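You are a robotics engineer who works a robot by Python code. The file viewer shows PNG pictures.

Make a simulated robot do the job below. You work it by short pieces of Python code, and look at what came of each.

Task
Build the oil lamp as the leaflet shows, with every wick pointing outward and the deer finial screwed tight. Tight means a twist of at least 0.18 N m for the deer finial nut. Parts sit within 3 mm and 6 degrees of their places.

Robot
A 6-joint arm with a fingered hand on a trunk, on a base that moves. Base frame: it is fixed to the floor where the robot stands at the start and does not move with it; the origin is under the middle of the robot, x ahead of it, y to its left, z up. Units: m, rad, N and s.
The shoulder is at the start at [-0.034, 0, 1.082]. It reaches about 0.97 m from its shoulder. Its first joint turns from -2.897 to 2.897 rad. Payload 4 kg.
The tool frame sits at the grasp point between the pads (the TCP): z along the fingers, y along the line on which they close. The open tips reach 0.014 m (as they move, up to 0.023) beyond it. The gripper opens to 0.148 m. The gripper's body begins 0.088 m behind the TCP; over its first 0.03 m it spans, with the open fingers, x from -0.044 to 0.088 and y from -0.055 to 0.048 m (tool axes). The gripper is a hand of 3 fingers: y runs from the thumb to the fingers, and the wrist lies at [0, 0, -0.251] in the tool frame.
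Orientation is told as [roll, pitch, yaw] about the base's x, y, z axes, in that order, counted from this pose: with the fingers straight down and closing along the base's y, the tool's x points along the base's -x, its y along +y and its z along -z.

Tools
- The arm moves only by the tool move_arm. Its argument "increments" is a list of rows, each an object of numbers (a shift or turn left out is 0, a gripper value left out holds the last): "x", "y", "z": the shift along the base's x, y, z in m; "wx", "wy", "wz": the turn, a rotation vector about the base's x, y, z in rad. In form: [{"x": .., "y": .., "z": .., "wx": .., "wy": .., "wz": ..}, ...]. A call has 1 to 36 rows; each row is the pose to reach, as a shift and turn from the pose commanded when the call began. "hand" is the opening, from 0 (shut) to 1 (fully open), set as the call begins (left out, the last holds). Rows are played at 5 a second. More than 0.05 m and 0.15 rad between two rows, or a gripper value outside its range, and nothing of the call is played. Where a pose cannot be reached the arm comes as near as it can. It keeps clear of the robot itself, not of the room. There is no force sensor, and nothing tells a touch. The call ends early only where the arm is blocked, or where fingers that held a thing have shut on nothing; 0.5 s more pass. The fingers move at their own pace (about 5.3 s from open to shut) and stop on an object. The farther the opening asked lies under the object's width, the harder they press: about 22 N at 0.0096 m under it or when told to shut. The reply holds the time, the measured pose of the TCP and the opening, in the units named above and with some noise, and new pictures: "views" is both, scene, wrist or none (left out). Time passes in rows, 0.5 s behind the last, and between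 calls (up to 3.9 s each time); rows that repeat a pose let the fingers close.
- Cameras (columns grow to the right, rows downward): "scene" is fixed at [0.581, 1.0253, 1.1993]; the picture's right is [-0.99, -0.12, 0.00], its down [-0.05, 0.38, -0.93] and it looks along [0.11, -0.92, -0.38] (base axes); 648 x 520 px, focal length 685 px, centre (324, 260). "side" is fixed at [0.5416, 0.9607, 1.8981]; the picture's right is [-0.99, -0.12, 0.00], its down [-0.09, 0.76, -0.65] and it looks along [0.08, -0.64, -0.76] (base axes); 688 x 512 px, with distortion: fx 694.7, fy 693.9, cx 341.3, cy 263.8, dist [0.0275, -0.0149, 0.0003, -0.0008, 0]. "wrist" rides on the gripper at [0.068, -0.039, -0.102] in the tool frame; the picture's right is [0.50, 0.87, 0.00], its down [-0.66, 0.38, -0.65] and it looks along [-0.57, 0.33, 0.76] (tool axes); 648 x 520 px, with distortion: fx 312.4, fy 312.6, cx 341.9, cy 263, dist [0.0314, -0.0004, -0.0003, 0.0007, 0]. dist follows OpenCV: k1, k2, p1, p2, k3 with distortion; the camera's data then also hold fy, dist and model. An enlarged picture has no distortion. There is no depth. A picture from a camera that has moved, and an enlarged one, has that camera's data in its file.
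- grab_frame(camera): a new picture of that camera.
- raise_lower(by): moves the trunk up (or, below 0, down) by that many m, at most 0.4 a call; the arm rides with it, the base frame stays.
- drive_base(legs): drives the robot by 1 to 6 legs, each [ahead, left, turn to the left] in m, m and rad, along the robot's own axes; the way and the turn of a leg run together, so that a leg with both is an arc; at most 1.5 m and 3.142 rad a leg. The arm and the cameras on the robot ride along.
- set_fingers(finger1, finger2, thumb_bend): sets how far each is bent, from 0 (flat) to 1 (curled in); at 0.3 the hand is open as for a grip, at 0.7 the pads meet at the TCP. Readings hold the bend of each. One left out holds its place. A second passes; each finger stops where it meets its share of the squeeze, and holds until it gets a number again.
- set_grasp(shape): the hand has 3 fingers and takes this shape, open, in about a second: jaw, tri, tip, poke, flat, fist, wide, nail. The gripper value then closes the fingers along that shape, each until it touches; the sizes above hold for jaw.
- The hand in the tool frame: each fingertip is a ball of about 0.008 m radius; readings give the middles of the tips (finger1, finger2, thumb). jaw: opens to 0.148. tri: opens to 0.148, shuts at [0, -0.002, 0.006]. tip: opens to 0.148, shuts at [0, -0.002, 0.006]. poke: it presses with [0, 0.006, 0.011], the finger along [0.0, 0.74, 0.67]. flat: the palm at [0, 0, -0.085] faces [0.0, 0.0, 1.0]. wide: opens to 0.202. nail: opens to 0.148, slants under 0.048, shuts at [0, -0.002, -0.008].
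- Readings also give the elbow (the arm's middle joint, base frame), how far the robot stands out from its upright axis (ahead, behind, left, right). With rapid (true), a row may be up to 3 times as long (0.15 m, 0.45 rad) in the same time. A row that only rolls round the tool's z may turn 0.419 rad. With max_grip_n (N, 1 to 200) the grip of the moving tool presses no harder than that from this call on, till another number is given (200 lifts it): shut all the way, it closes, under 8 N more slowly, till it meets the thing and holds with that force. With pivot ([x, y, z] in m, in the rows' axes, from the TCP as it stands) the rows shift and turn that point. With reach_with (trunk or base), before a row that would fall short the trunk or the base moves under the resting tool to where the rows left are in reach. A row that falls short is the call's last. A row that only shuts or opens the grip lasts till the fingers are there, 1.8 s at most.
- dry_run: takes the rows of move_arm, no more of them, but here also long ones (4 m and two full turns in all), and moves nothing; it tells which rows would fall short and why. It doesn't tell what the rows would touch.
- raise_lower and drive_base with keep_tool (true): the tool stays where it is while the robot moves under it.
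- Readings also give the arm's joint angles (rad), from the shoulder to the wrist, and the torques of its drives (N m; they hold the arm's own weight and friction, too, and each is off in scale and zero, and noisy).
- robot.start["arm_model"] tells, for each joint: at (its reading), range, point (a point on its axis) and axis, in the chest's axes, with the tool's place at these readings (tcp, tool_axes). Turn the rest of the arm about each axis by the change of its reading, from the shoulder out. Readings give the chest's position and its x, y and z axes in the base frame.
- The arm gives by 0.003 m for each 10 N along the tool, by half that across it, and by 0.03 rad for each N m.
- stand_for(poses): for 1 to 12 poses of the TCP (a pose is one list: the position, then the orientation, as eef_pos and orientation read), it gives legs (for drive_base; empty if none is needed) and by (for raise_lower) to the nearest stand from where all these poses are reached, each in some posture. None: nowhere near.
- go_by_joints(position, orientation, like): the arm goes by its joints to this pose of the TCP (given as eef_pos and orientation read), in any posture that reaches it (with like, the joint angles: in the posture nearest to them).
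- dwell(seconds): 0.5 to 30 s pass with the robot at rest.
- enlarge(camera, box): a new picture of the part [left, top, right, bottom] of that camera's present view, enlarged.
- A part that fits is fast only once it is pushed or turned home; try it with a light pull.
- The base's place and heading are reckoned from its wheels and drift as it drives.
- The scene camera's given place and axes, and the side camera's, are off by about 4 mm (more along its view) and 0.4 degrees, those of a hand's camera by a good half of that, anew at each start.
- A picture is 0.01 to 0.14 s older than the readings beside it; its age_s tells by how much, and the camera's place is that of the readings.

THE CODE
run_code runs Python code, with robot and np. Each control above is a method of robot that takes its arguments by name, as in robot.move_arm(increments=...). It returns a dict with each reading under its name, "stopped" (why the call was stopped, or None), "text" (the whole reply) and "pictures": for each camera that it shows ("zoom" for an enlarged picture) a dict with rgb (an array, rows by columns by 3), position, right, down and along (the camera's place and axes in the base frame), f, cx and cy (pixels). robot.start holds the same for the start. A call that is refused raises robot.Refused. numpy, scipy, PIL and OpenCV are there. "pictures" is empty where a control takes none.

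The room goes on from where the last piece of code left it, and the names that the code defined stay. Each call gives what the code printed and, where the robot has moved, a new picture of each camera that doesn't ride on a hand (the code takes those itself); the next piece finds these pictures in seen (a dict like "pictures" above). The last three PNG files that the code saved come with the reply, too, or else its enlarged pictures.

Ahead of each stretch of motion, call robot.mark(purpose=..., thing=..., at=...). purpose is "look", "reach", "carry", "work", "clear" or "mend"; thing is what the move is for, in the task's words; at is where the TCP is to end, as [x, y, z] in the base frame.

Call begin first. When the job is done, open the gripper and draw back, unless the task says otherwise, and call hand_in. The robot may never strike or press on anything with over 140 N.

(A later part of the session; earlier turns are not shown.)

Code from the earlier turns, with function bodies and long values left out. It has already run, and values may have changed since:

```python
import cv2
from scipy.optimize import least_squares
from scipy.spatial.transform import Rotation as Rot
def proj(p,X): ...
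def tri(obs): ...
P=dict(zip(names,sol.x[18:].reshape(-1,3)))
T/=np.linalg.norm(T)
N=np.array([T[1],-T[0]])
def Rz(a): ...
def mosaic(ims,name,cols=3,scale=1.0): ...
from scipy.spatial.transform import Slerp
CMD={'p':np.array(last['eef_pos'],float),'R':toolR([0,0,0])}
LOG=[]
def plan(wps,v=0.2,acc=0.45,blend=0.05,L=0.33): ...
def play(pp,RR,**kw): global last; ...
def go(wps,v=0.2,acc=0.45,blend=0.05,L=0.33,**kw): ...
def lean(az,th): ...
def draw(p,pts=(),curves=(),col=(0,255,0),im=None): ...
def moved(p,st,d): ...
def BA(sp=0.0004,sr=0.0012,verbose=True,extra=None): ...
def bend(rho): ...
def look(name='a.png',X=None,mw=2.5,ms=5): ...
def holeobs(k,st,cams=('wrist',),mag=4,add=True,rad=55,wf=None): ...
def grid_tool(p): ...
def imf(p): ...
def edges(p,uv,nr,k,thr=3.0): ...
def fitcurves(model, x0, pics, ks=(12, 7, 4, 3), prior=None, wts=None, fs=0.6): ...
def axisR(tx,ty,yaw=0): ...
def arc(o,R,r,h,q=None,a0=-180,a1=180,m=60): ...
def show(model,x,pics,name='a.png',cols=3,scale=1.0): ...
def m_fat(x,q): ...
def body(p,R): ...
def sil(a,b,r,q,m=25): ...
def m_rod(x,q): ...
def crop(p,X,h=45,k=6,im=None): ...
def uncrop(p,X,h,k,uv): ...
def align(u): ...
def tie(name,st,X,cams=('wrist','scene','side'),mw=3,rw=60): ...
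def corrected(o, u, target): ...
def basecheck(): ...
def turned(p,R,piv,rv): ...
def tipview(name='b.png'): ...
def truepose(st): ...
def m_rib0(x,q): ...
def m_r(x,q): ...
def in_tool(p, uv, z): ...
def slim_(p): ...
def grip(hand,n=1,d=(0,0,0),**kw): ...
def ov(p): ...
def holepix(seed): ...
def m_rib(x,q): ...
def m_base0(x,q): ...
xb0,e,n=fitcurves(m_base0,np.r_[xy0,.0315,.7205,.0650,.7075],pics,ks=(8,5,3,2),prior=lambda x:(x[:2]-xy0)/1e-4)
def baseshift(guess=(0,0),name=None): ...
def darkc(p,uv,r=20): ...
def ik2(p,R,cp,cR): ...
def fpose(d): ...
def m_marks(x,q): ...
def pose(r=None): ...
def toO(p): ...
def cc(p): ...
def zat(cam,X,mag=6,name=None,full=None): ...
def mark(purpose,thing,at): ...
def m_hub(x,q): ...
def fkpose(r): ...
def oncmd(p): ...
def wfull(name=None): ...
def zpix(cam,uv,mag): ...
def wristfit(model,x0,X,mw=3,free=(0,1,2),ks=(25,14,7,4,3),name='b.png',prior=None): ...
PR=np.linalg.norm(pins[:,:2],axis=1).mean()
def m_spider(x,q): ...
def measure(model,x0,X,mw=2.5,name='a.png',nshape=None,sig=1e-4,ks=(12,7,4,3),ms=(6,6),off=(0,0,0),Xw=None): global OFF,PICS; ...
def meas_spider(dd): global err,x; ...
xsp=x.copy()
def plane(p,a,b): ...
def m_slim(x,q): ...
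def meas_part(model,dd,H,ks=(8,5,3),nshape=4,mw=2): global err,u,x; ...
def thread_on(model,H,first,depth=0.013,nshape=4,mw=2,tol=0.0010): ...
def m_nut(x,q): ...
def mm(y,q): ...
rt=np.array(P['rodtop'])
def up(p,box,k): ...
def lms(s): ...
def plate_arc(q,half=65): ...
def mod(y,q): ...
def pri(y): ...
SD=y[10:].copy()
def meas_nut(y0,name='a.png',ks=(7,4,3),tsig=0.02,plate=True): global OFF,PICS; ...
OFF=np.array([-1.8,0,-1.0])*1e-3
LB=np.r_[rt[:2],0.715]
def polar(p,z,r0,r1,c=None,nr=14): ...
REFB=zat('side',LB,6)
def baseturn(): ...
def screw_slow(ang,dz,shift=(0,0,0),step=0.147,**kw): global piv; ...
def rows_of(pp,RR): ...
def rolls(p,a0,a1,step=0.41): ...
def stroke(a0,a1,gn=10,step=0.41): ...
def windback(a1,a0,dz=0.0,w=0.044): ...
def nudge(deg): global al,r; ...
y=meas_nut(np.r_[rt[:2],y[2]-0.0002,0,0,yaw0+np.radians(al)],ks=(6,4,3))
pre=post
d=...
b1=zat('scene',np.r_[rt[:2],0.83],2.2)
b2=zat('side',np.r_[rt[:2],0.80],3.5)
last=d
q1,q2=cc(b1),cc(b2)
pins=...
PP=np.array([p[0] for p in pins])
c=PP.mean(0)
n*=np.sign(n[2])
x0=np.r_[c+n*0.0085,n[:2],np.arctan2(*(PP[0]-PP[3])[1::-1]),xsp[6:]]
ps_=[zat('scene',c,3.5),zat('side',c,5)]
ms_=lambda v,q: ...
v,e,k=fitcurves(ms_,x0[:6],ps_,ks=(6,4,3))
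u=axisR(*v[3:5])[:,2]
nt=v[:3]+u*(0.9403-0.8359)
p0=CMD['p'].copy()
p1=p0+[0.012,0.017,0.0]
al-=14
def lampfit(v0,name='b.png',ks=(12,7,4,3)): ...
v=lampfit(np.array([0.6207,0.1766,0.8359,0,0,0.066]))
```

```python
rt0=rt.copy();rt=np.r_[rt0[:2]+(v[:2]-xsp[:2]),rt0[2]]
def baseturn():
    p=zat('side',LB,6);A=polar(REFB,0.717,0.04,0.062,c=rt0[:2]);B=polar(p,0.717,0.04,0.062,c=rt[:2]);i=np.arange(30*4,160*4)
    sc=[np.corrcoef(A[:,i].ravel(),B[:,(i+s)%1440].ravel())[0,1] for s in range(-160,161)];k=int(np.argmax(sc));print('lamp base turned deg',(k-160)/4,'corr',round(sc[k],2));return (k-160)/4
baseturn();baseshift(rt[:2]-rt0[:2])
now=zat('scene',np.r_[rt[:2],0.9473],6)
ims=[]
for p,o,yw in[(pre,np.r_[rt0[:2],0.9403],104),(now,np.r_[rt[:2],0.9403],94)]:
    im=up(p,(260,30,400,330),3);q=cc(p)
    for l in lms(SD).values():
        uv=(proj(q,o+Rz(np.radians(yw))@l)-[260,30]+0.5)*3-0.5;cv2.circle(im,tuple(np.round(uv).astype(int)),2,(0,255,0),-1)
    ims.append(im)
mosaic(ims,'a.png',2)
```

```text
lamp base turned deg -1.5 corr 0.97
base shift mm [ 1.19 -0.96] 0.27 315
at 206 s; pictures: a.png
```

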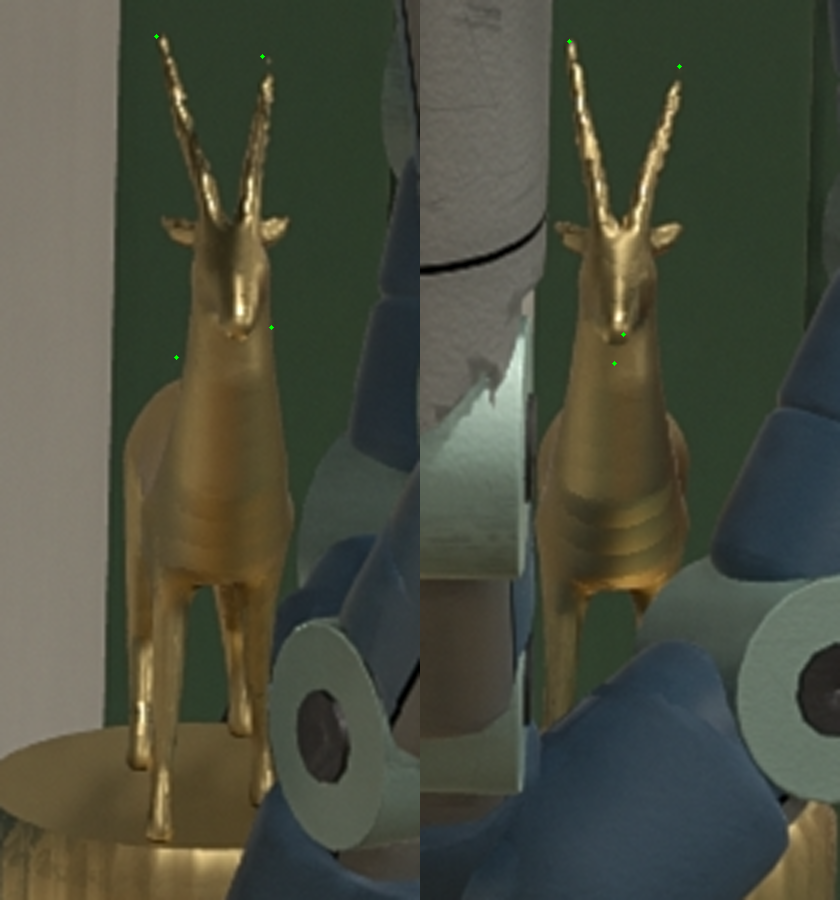

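```python
BP={}
ims=[]
for k in 'ABCDEF':
    X=np.array(P['b'+k]);print(k,X,P['w'+k]);BP[k]=[zat('scene',X,6),zat('side',X,6)]
for c in (0,1):
    mosaic([crop(BP[k][c],np.array(P['b'+k])-[0,0,0.008],h=115,k=2) for k in 'ABCDEF'],'ab'[c]+'.png',3)
```

```text
A [ 0.4471 -0.1357  0.7362] [ 0.4156 -0.1299  0.7383]
B [ 0.521  -0.0136  0.7362] [ 0.4897 -0.005   0.7384]
C [ 0.8222 -0.1815  0.7358] [ 0.8002 -0.1556  0.7395]
D [ 0.7212 -0.2123  0.7373] [ 0.7317 -0.2406  0.7401]
E [ 0.6602 -0.287   0.7349] [ 0.6759 -0.2577  0.7385]
F [ 0.7149 -0.3639  0.7361] [ 0.7439 -0.3507  0.7395]
at 206 s; pictures: a.png, b.png
```

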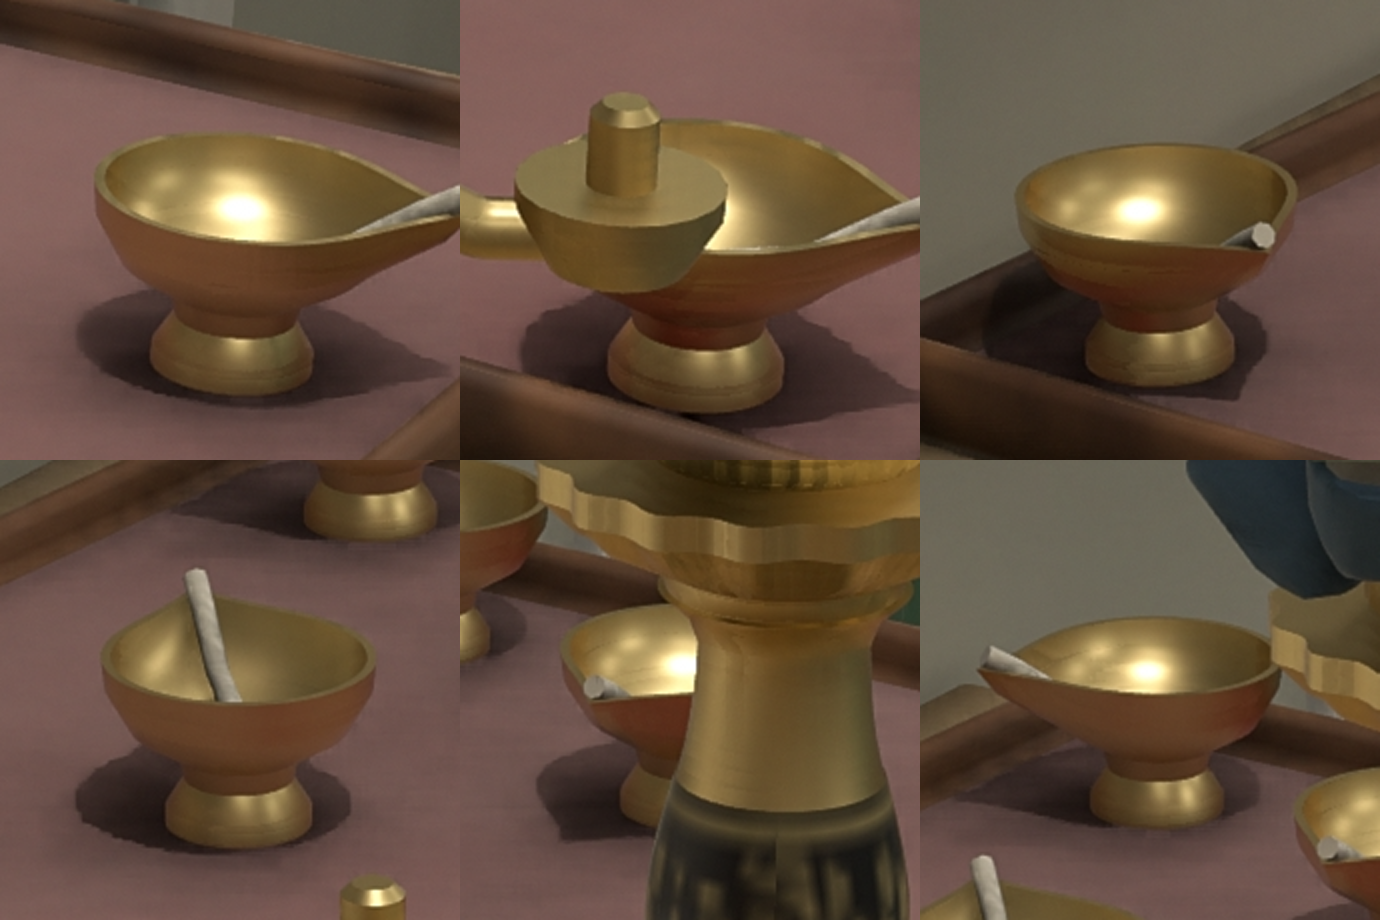

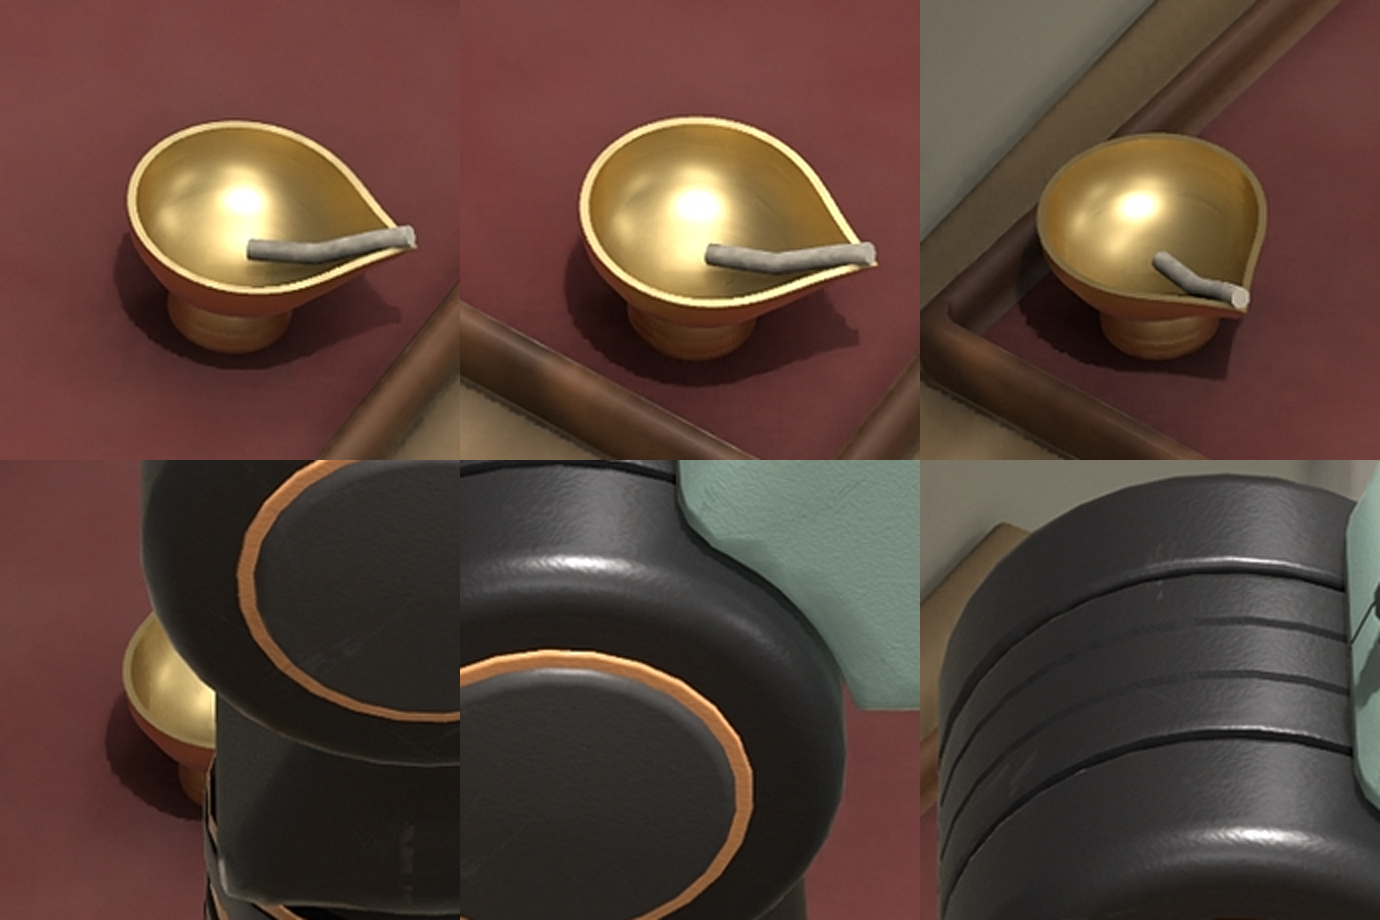

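```python
TH=np.radians(np.r_[np.linspace(6,40,14)[:-1],np.linspace(40,320,57),np.linspace(320,354,14)[1:]])
def rimr(t,s):
    t=np.abs((t+np.pi)%(2*np.pi)-np.pi);g=np.maximum(0,1-t/s[2])**s[3];return s[0]*(1+s[1]*g),g
def bowl_curves(x,s,q):
    o=x[:3];R=axisR(*x[3:6]);r,g=rimr(TH,s);k=1-s[5]/s[0]
    out=np.stack([r*np.cos(TH),r*np.sin(TH),s[4]*g],1);cu=[o+out@R.T,o+(out*[k,k,1])@R.T]
    if q['cam']!='wrist': cu.append(arc(o,R,s[6],-s[7],q,-75,75,24))
    if q['cam']=='scene': cu.append(arc(o,R,s[8],-s[9],q,-75,75,18))
    return cu
X0={k:np.r_[np.array(P['b'+k])[:2]+[-0.0005,0.0005],0.7355,np.arctan2(*(np.array(P['w'+k])-P['b'+k])[1::-1])] for k in 'ABCDEF'}
s0=np.array([0.023,0.45,0.9,2.0,0,0.0015,0.013,0.0288,0.0098,0.020])
pics=[]
for k,c in[('A',0),('A',1),('B',1),('C',0),('C',1),('D',0),('F',0)]:
    p=BP[k][c];p['_q']=dict(cc(p),k=k);pics.append(p)
KS='ABCDF'
def mb(z,q):
    i=KS.index(q['k']);w=z[11+3*i:14+3*i];return bowl_curves(np.r_[w[:2],z[10],0,0,w[2]],z[:10],q)
z0=np.r_[s0,0.7355,np.concatenate([X0[k][[0,1,3]] for k in KS])]
z,e,n=fitcurves(lambda z,q:[c for i,c in enumerate(mb(z,q)) if i!=1],z0,pics,ks=(7,4,3),prior=lambda z:(z[:10]-s0)/np.maximum(np.abs(s0)*0.1,0.001))
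z,e,n=fitcurves(mb,z,pics,ks=(3,2.5,2),prior=lambda z:(z[:10]-s0)/np.maximum(np.abs(s0)*0.1,0.001));print(z,e,n)
SB=z[:10].copy();ZB=z[10]
mosaic([crop(p,np.array(P['b'+p['_q']['k']])-[0,0,0.008],h=115,k=2,im=draw(p,[],mb(z,p['_q']))) for p in pics[:6]],'a.png',3)
print([(a_,round(rimr(np.radians(a_),SB)[0]*1e3,1)) for a_ in(0,10,20,25,30,35,40,50)])
```

```text
[ 0.0226  0.4843  5.0931 18.431  -0.0001  0.0016  0.012   0.0288  0.009   0.0209  0.7356  0.4453 -0.1353  2.9468  0.5191 -0.0126  2.8721  0.821
 -0.1787  2.323   0.7199 -0.2118 -1.2217  0.7134 -0.3613  0.3763] 0.1259600308950812 1187
[(0, np.float64(33.5)), (10, np.float64(28.3)), (20, np.float64(25.5)), (25, np.float64(24.6)), (30, np.float64(24.0)), (35, np.float64(23.6)), (40, np.float64(23.3)), (50, np.float64(22.9))]
at 206 s; pictures: a.png
```

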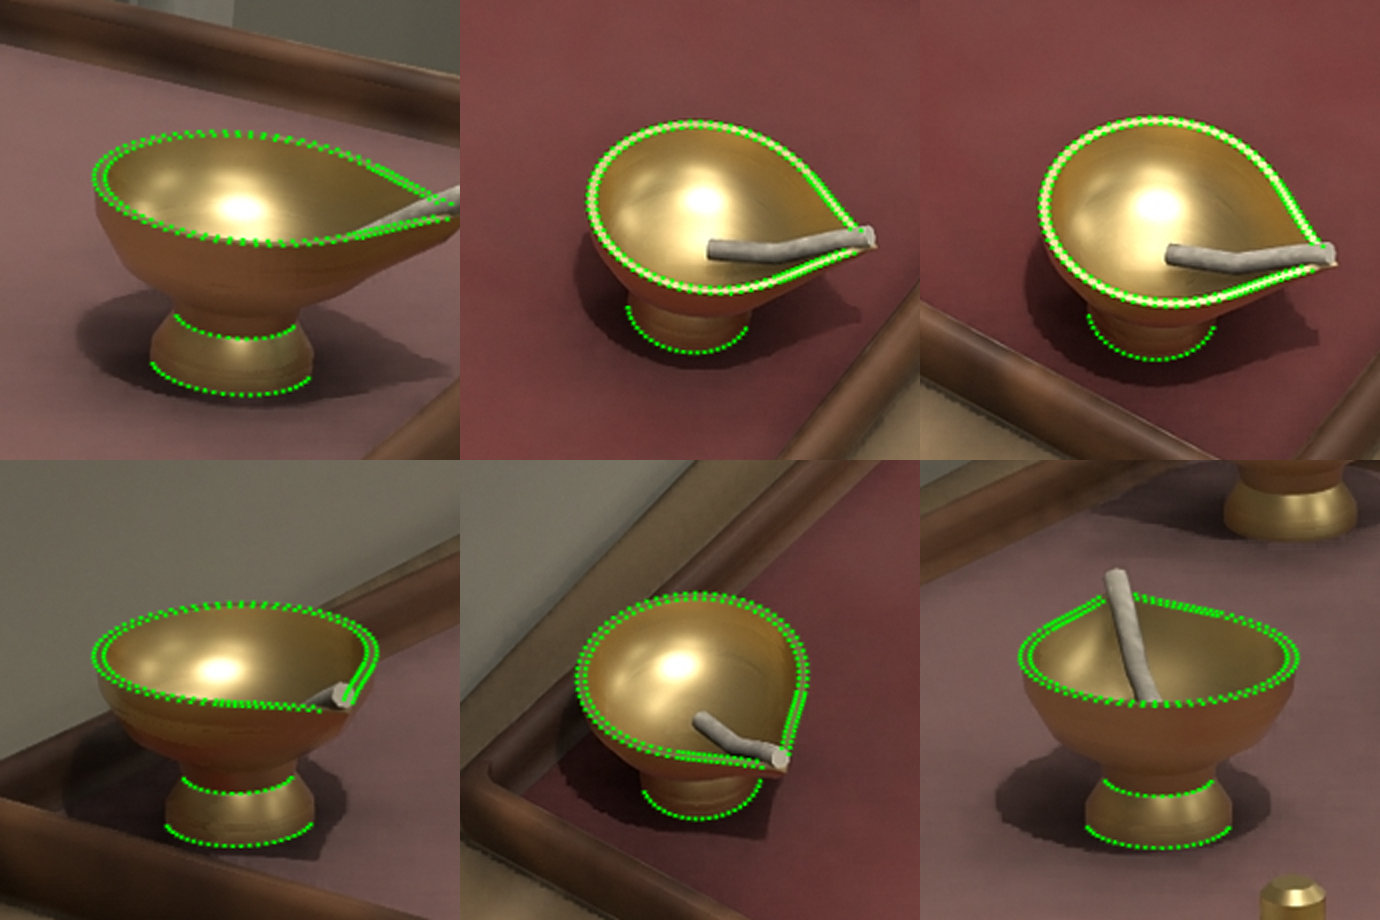

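```python
XB={k:np.r_[z[11+3*i:13+3*i],ZB,0,0,z[13+3*i]] for i,k in enumerate(KS)};XB['E']=np.r_[0.659,-0.2855,ZB,0,0,np.radians(62)]
VS=v.copy();HB=SB[7];print(xsp)
def pin(i): a_=VS[5]+i*np.pi/3;return np.r_[VS[0]+PR*np.cos(a_),VS[1]+PR*np.sin(a_),VS[2]+xsp[9]],a_
def hand_spheres(w,bowl=False):
    rho=w/2+0.008;S=[];nm=[]
    J=np.array([[rho,0.006],[0.0433+(rho-0.031)*0.85,-0.012],[0.061+(rho-0.031)*0.55,-0.041],[0.037,-0.089]])
    for f,a_ in(('f1',30),('f2',150),('th',270)):
        c,s=np.cos(np.radians(a_)),np.sin(np.radians(a_))
        for t in np.linspace(0,3,16):
            j=np.array([np.interp(t,range(4),J[:,0]),np.interp(t,range(4),J[:,1])]);S.append([j[0]*c,j[0]*s,j[1],0.0105 if t>0.5 else 0.0085]);nm.append('%s %.1f'%(f,t))
    for s_,n_ in[([0,0,-0.115,0.05],'body'),([0,0,-0.18,0.04],'neck'),([0,0,-0.251,0.052],'wrist'),([0.076,-0.044,-0.113,0.024],'cam'),([0.052,-0.03,-0.125,0.02],'bracket')]: S.append(s_);nm.append(n_)
    if bowl:
        for a_ in np.radians(np.arange(0,360,30)): S+=[[0.027*np.cos(a_),0.027*np.sin(a_),0.004,0.006],[0.008*np.cos(a_),0.008*np.sin(a_),0.028,0.004]];nm+=['rim','foot']
    return np.array(S),nm
PROF=np.array([[0.70,0.07],[0.72,0.065],[0.735,0.02],[0.79,0.025],[0.81,0.022],[0.84,0.017],[0.865,0.015],[0.895,0.012],[0.91,0.014],[0.9185,0.02],[0.919,0.028],[0.9236,0.028],[0.9237,0.017],[0.94,0.017],[0.97,0.018],[0.98,0.022],[0.996,0.008],[0.9961,0]])
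PROF=np.concatenate([np.linspace(a_,b_,12) for a_,b_ in zip(PROF[:-1],PROF[1:])])
def dcyl(X,c,r,z1):
    h=np.hypot(X[:,0]-c[0],X[:,1]-c[1])-r;dz=X[:,2]-z1;return np.where((h<0)&(dz<0),np.maximum(h,dz),np.hypot(np.maximum(h,0),np.maximum(dz,0)))
def clearance(pp,RR,w,bowl=False,skip=(),show_=True):
    S,nm=hand_spheres(w,bowl);out={}
    pp=np.array([CMD['p']]+list(pp));RR=np.array([CMD['R']]+list(RR));t=np.linspace(0,len(pp)-1,4*len(pp)-3)
    RR=Slerp(range(len(pp)),Rot.from_matrix(RR))(t).as_matrix();pp=np.stack([np.interp(t,range(len(pp)),pp[:,i]) for i in range(3)],1)
    for ti,p,R in zip(t,pp,RR):
        X=p+[-0.0014,-0.0008,-0.001]+S[:,:3]@R.T;Nn=X[:,:2]@N[:2];Tt=X[:,:2]@T[:2];rr=np.hypot(*(X[:,:2]-VS[:2]).T)
        D={'column':np.hypot(np.maximum(rr[:,None]-PROF[:,1],0),X[:,2:3]-PROF[:,0]).min(1),'spider':dcyl(X,VS,0.094,0.828),'wall':0.8825-Nn,'shelf':np.hypot(np.maximum(0.65-Nn,0),np.maximum(1.30-X[:,2],0)),'tray':X[:,2]-0.714,
           'leaflet':np.hypot(np.maximum((0.657+(X[:,2]-0.70)*0.53-Nn)*0.883,0),np.maximum(0.41-Tt,0))}
        for k,b_ in XB.items():
            if k not in skip: D[k]=np.minimum(dcyl(X,b_,0.023,b_[2]),np.linalg.norm(X-b_[:3]-Rz(b_[5])@[0.029,0,0.001],axis=1)-0.005)
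        for k,dv in D.items():
            dv=dv-S[:,3];j=dv.argmin()
            if k not in out or dv[j]<out[k][0]: out[k]=(dv[j],nm[j],ti)
    if show_: print({k:(round(o[0]*1e3),o[1],float(o[2])) for k,o in out.items() if o[0]<0.04})
    return out
def alphaR(al_): return lean(al_,0)
b_=XB['D'];ad=np.degrees(b_[5])-90;Rg=lean(ad,0);hov=np.r_[b_[:2]+[0.002,0.0003],ZB+0.032]
p0=CMD['p'].copy()
w1=[(p0+[0.012,0.024,0.003],lean(-112,0),0.04)]
pp,RR=plan(w1,L=0.08);print(len(pp));clearance(pp[-1:],RR[-1:],0.0)
S,nm=hand_spheres(0.058);X=pp[-1]+S[:,:3]@RR[-1].T;print(np.min(np.hypot(*(X[:48,:2]-VS[:2]).T)-S[:48,3]))
```

```text
[ 0.6194  0.1775  0.8359 -0.0001  0.0001  0.1308  0.017   0.0044  0.012  -0.018 ]
5
{'column': (-10, 'f2 0.8', 0.25)}
0.028873889433114412
at 206 s; pictures: none, as the robot has not moved
```

```python
mark('clear','deer finial nut',pp[-1])
r=play(pp,RR)
wps=[(np.array([0.725,0.235,0.95]),lean(-120,0),0.14),(np.array([0.742,0.10,0.93]),lean(-132,0)),(np.r_[hov[:2]+[0,0.02],0.83],Rg),(hov,Rg,0.12)]
pp,RR=plan(wps,v=0.22,blend=[0.05,0.06,0.05]);print(len(pp));o=clearance(pp,RR,0.058);d=robot.dry_run(increments=rows_of(pp,RR))['text'];print(d)
v=lampfit(VS,None)
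V=look(X=np.r_[v[:2],0.947],mw=1.7,ms=6)
```

```text
t 207.5 stopped stopped in row 5: the held thing left the tool; the commanded pose is now the measured one pos [0.6439 0.2171 0.9462] err mm [-1.53 -2.16  0.13] rot mrad [-1.9  0.7 66.9] w 0.0 bend [0.69, 0.69, 0.7]
   tips [[0.0072, 0.0059, 0.0076], [-0.011, -0.0013, 0.0063], [-0.0003, -0.0022, 0.0045]] q [0.902, 0.286, 0.0, 1.67, 0.173, 1.07, 2.073] tau [0.96, -13.94, 0.35, -6.07, 0.07, 0.08, 0.04]
time_s: 207.5
eef_pos: [0.6449, 0.2119, 0.9462]
orientation: [0.002, 0.0, 2.813]
gripper_width: 0.0
shape: jaw
bend: [0.69, 0.69, 0.7]
fingertips: [[0.0072, 0.0059, 0.0076], [-0.011, -0.0013, 0.0063], [-0.0003, -0.0022, 0.0045]]
joint angles: [0.902, 0.286, 0.0, 1.67, 0.173, 1.07, 2.073]
joint torques: [0.96, -13.94, 0.35, -6.07, 0.07, 0.08, 0.04]
elbow: [0.3263, 0.1476, 1.3299]
joints allow a turn about the tool's z of: [0.873, -5.061]
trunk travel left (down, up): [-0.154, 0.163]
robot x, y, heading: [0.1815, 0.0879, 1.155]
stands out: [0.367, 0.315, 0.356, 0.465]
chest position: [0.1525, 0.0273, 1.0119]
chest axes: [[0.4004, 0.8954, -0.1945], [-0.9129, 0.4082, 0.0], [0.0794, 0.1776, 0.9809]]
stopped in row 5: the held thing left the tool; the commanded pose is now the measured one
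17
{'column': (10, 'f2 1.6', 1.5), 'wall': (31, 'cam', 17.0), 'tray': (38, 'f1 0.0', 17.0), 'D': (17, 'f1 0.0', 17.0), 'E': (36, 'f1 0.0', 17.0)}
every row is in reach
fingertips at the last pose, as now bent (base frame): [[0.713, -0.23, 0.759], [0.713, -0.211, 0.76], [0.719, -0.22, 0.762]]
spider [ 0.6205  0.1766  0.8357 -0.0002 -0.0003  0.0709] tilt deg [-0.0141 -0.015 ] yaw 4.0608378707903094 0.14 325
at 207 s; pictures: scene, side, a.png
```

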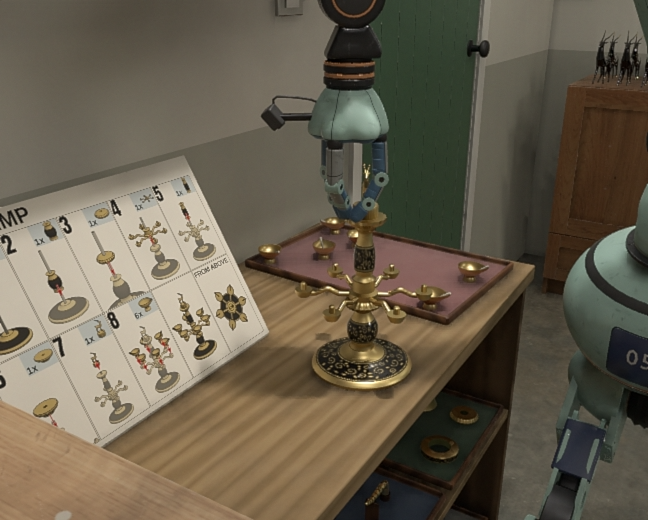

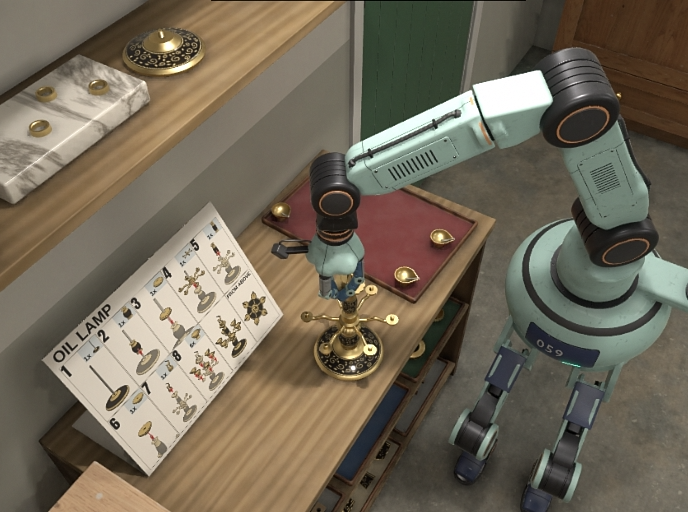

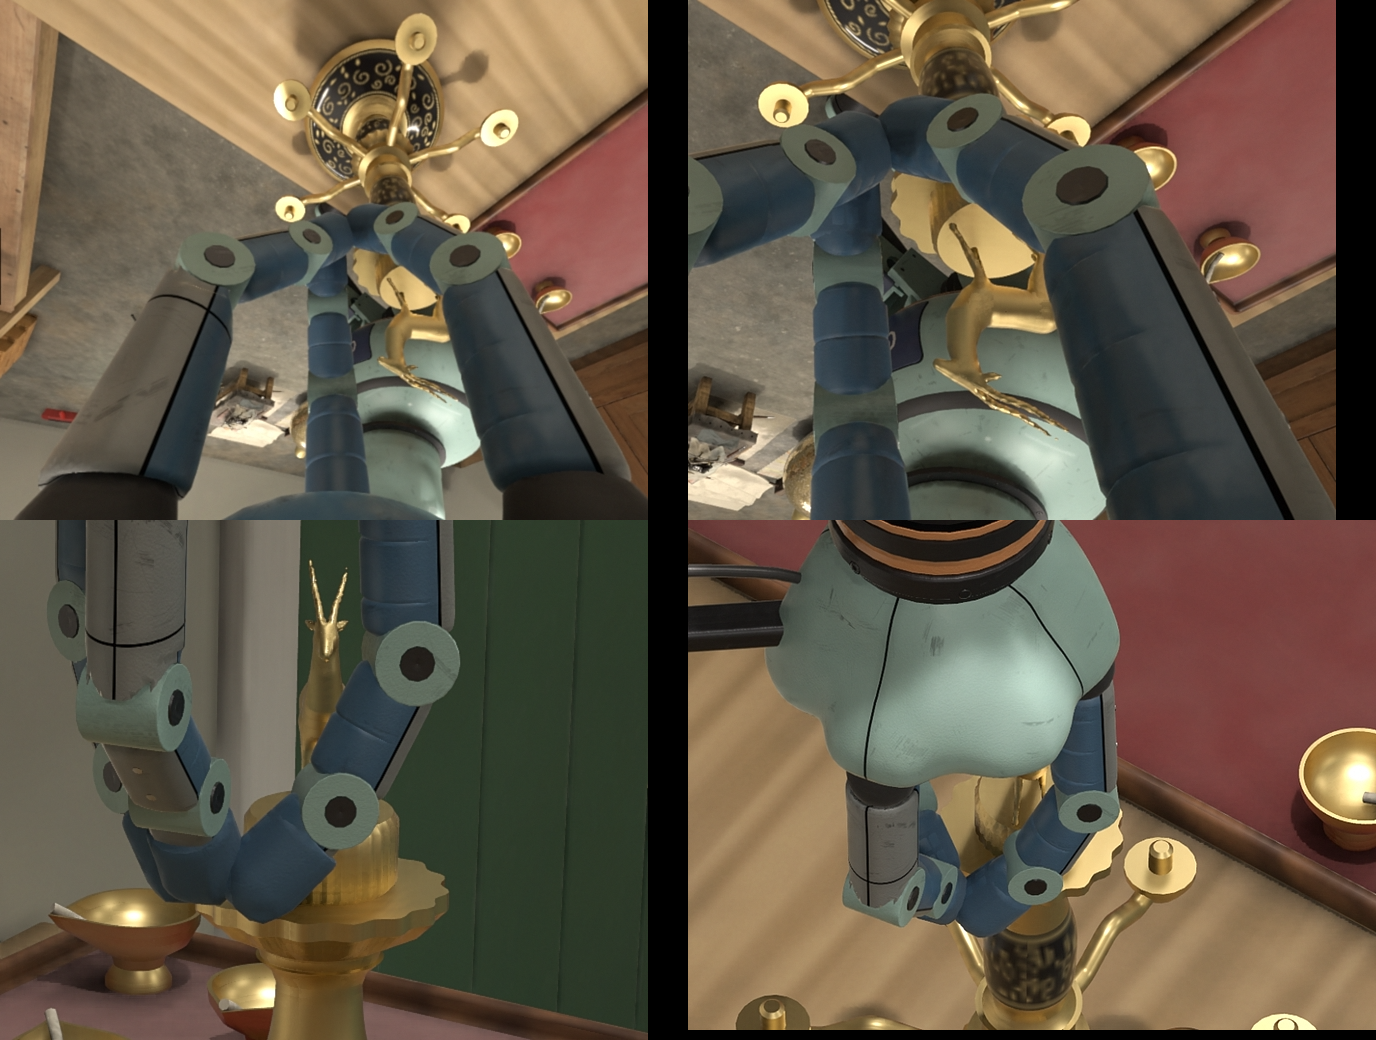

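```python
pe,Re=pose(last);pf,Rf=fkpose(last);print(pe,pf,Rot.from_matrix(Rf@Re.T).as_rotvec())
ee=np.array([np.r_[fkpose(l[2])[0]-pose(l[2])[0],Rot.from_matrix(fkpose(l[2])[1]@pose(l[2])[1].T).as_rotvec()] for l in LOG[-25:]]);print(ee.mean(0),ee.std(0))
CMD['p'],CMD['R']=pe,Re
wps=[(np.array([0.718,0.25,0.952]),lean(-122,0),0.14),(np.array([0.745,0.10,0.93]),lean(-134,0)),(np.r_[hov[:2]+[0,0.02],0.83],Rg),(hov,Rg,0.12)]
pp,RR=plan(wps,v=0.22,blend=[0.05,0.06,0.05]);print(len(pp));o=clearance(pp,RR,0.058);d=robot.dry_run(increments=rows_of(pp,RR))['text']
assert 'every row is in reach' in d and min(c[0] for c in o.values())>0.008
mark('reach','bowl',np.r_[hov[:2],ZB+0.003])
r=play(pp,RR,hand=0.058/0.148)
def m_bowl(x,q): return bowl_curves(x,SB,q)
def m_bowl1(x,q): return [c for i,c in enumerate(bowl_curves(x,SB,q)) if i!=1]
def meas_tray(k,name='a.png',first=True,mw=2.2):
    global OFF,PICS
    x0=XB[k];pics=[zat('wrist',x0[:3],mw),zat('scene',x0[:3],6),zat('side',x0[:3],6)];o0=OFF.copy()
    def mk(m): return lambda y,q:[c-(y[3:6] if q['cam']=='wrist' else 0) for c in m(np.r_[y[:2],ZB,0,0,y[2]],q)]
    pr=lambda y:(y[3:6]-o0)/0.002;y=np.r_[x0[[0,1,5]],o0]
    y,e,n=fitcurves(mk(m_bowl1),y,pics,ks=(14,8,5) if first else (8,5),prior=pr)
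    y,e,n=fitcurves(mk(m_bowl),y,pics,ks=(4,3,2.5),prior=pr);show(mk(m_bowl),y,pics,name,2)
    XB[k]=np.r_[y[:2],ZB,0,0,y[2]];OFF=y[3:6].copy();PICS=pics
    print(k,XB[k],np.degrees(y[2]),'OFF',OFF*1e3,'in tool',CMD['R'].T@(XB[k][:3]-OFF-CMD['p'])*1e3,round(e,2),n)
OFF=np.array([-0.002,0,-0.0005]);meas_tray('D')
```

```text
[0.6439 0.2171 0.9462] [0.6435 0.216  0.9469] [ 0.0002 -0.0007  0.0003]
[-0.0006  0.0009  0.0003 -0.0002  0.      0.0001] [0.0005 0.0009 0.0005 0.0009 0.0014 0.0012]
18
{'column': (9, 'f2 0.0', 0.0), 'wall': (31, 'cam', 18.0), 'tray': (38, 'f1 0.0', 18.0), 'D': (17, 'f1 0.0', 18.0), 'E': (36, 'f1 0.0', 18.0)}
t 211.5 stopped None pos [ 0.7214 -0.2126  0.7658] err mm [-0.51 -1.12 -1.84] rot mrad [ 1.3 -0.6 -2.4] w 0.0591 bend [0.54, 0.54, 0.53]
   tips [[0.0311, 0.0177, 0.0066], [-0.0321, 0.0178, 0.0069], [0.0006, -0.039, 0.0051]] q [1.613, 0.932, 0.0, 1.312, 0.246, 0.92, 2.19] tau [2.86, -20.96, -0.49, -4.8, -0.02, -0.09, 0.04]
D [ 0.72   -0.2119  0.7356  0.      0.     -1.2237] -70.11335901031843 OFF [-0.9066 -3.9162  1.6173] in tool [-3.6429 -0.1903 33.6173] 0.16 426
at 212 s; pictures: scene, side, a.png
```

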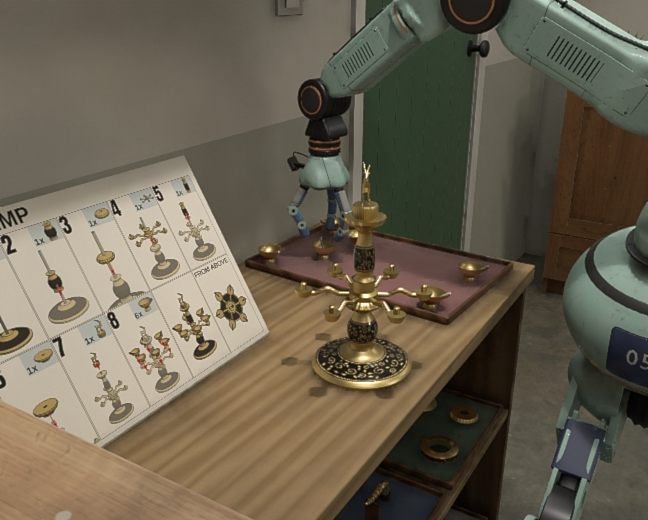

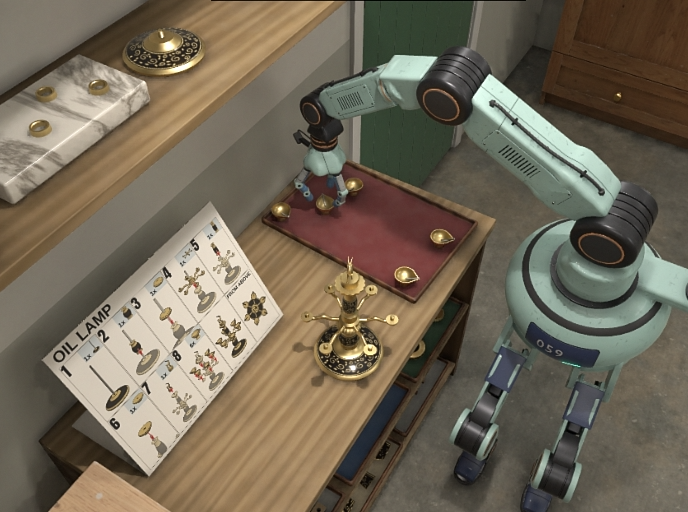

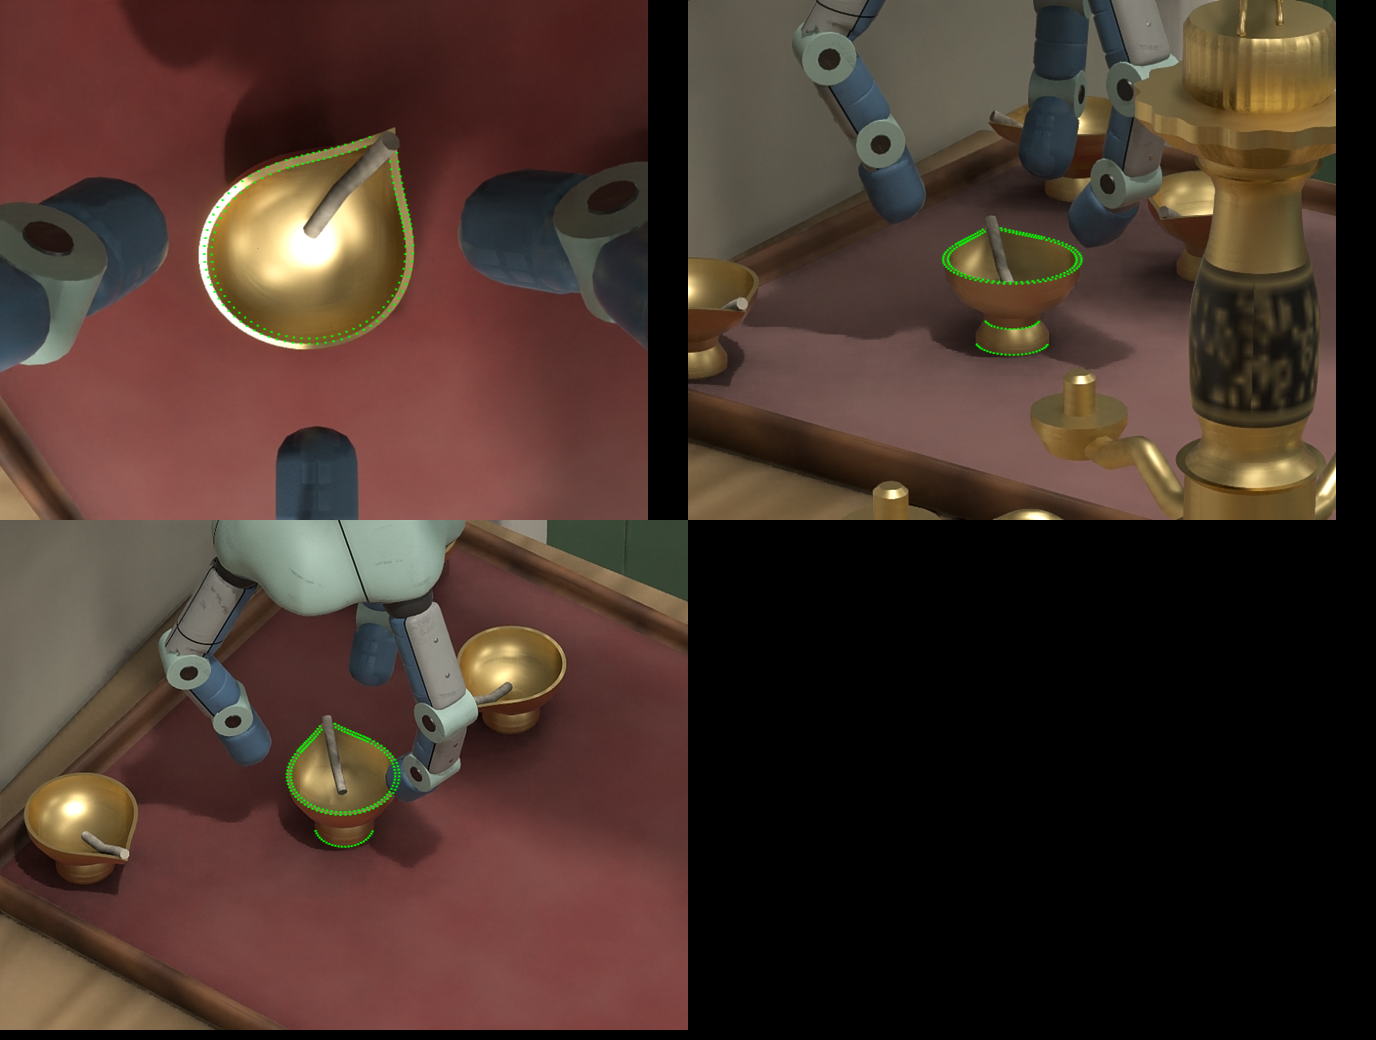

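```python
def coarse(p,curves,rng=16,step=1.0,cap=14):
    q=p.get('_q') or cc(p);f=cv2.GaussianBlur(np.asarray(p['rgb']).astype(np.float32),(0,0),0.9)
    gx=cv2.Sobel(f,cv2.CV_32F,1,0,scale=1/8);gy=cv2.Sobel(f,cv2.CV_32F,0,1,scale=1/8);U=[];Nr=[]
    for cu in curves:
        uv=proj(q,cu);tg=np.gradient(uv,axis=0);tg/=np.linalg.norm(tg,axis=1)[:,None]+1e-9;U.append(uv);Nr.append(np.stack([tg[:,1],-tg[:,0]],1))
    U=np.concatenate(U);Nr=np.concatenate(Nr);g=np.arange(-rng,rng+.01,step);D=np.stack(np.meshgrid(g,g),-1).reshape(-1,2)
    M=(U[None]+D[:,None]).astype(np.float32);a_=cv2.remap(gx,M[...,0],M[...,1],cv2.INTER_LINEAR);b_=cv2.remap(gy,M[...,0],M[...,1],cv2.INTER_LINEAR)
    e=np.linalg.norm(a_*Nr[None,:,0:1]+b_*Nr[None,:,1:2],axis=-1);sc=np.log1p(e/4).mean(1);j=sc.argmax();return U+D[j],D[j],sc[j]
def coarsefit(model,y0,pics,prior,rng=16):
    qs=[cc(p) for p in pics];res=[coarse(p,model(y0,q),rng) for p,q in zip(pics,qs)]
    f=lambda y:np.r_[np.concatenate([(proj(q,np.concatenate(model(y,q)))-r_[0]).ravel()*0.15 for q,r_ in zip(qs,res)]),prior(y)]
    return least_squares(f,y0,x_scale='jac',loss='soft_l1',f_scale=0.3).x
def meas_tray(k,name='a.png',mw=2.2):
    global OFF,PICS
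    x0=XB[k];pics=[zat('wrist',x0[:3],mw),zat('scene',x0[:3],6),zat('side',x0[:3],6)];o0=OFF.copy()
    m=lambda y,q:[c-(y[3:6] if q['cam']=='wrist' else 0) for c in m_bowl(np.r_[y[:2],ZB,0,0,y[2]],q)]
    y0=np.r_[x0[[0,1,5]],o0];pr=lambda y:(y-y0)/[0.002,0.002,0.03,0.003,0.003,0.001]
    y=coarsefit(m,y0,pics,pr)
    y,e,n=fitcurves(m,y,pics,ks=(3.5,3,2.5),prior=pr)
    if name: show(m,y,pics,name,2)
    XB[k]=np.r_[y[:2],ZB,0,0,y[2]];OFF=y[3:6].copy();PICS=pics
    print(k,XB[k],np.degrees(y[2]),'OFF',OFF*1e3,'in tool',CMD['R'].T@(XB[k][:3]-OFF-CMD['p'])*1e3,round(e,2),n);return e
OFF=np.array([-0.002,-0.001,-0.001]);meas_tray('D')
```

```text
D [ 0.72   -0.2119  0.7356  0.      0.     -1.2232] -70.0866733502897 OFF [-2.3669 -3.2511 -2.4773] in tool [-2.513  -1.3319 29.5227] 0.15 497
at 212 s; pictures: a.png
```

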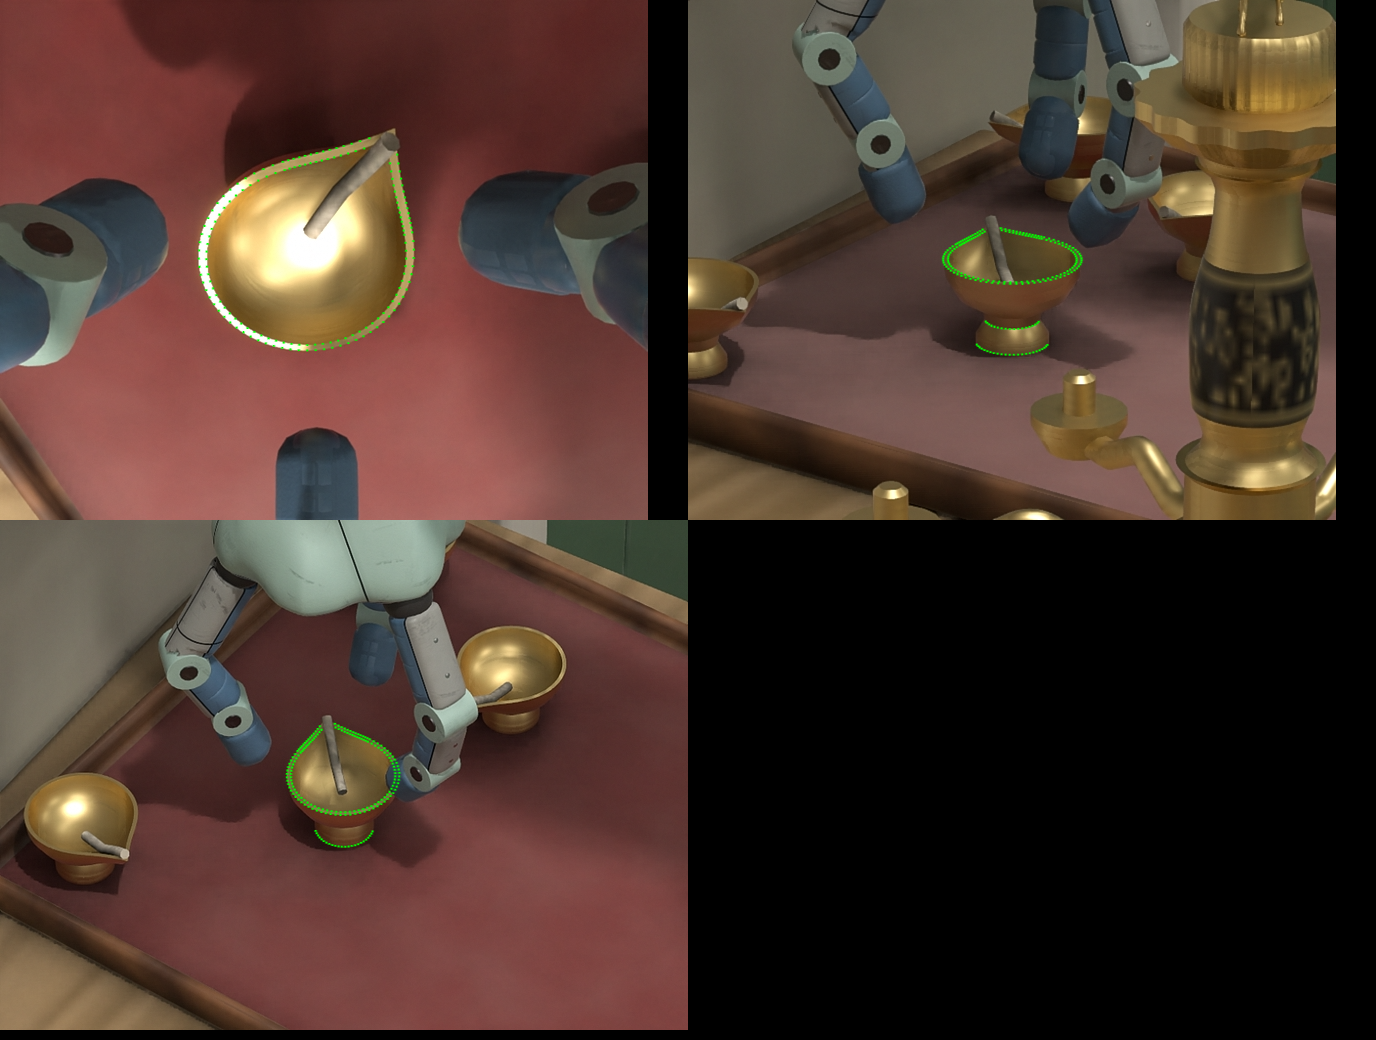

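```python
def down_to(k,zr=0.003,w=0.056):
    b_=XB[k];sp=CMD['R'].T@Rz(b_[5])[:,0];F=np.array([[0.866,0.5,0],[-0.866,0.5,0],[0,-1,0]]);f=F[(F@sp).argmax()]
    want=np.array([-0.0005,0.0005,zr])-0.0009*f;print('want',want*1e3)
    go([(b_[:3]-OFF-CMD['R']@want,None)],v=0.045,hand=w/0.148);return want
want=down_to('D',w=0.055);meas_tray('D',mw=1.8)
```

```text
want [-1.2794  0.05    3.    ]
t 212.9 stopped None pos [ 0.7211 -0.2125  0.7386] err mm [-1.69 -2.66 -2.52] rot mrad [-0.6 -1.3 -2.4] w 0.0542 bend [0.55, 0.55, 0.55]
   tips [[0.0298, 0.0177, 0.0056], [-0.0305, 0.0176, 0.0062], [0.0002, -0.035, 0.0071]] q [1.602, 0.974, 0.0, 1.312, 0.255, 0.878, 2.187] tau [2.87, -20.49, -0.58, -4.77, 0.01, 0.02, -0.02]
D [ 0.72   -0.2119  0.7356  0.      0.     -1.2222] -70.024609063145 OFF [-2.4125 -3.3574 -2.4714] in tool [-1.3634 -0.027   3.0059] 0.13 502
at 213 s; pictures: scene, side, a.png
```

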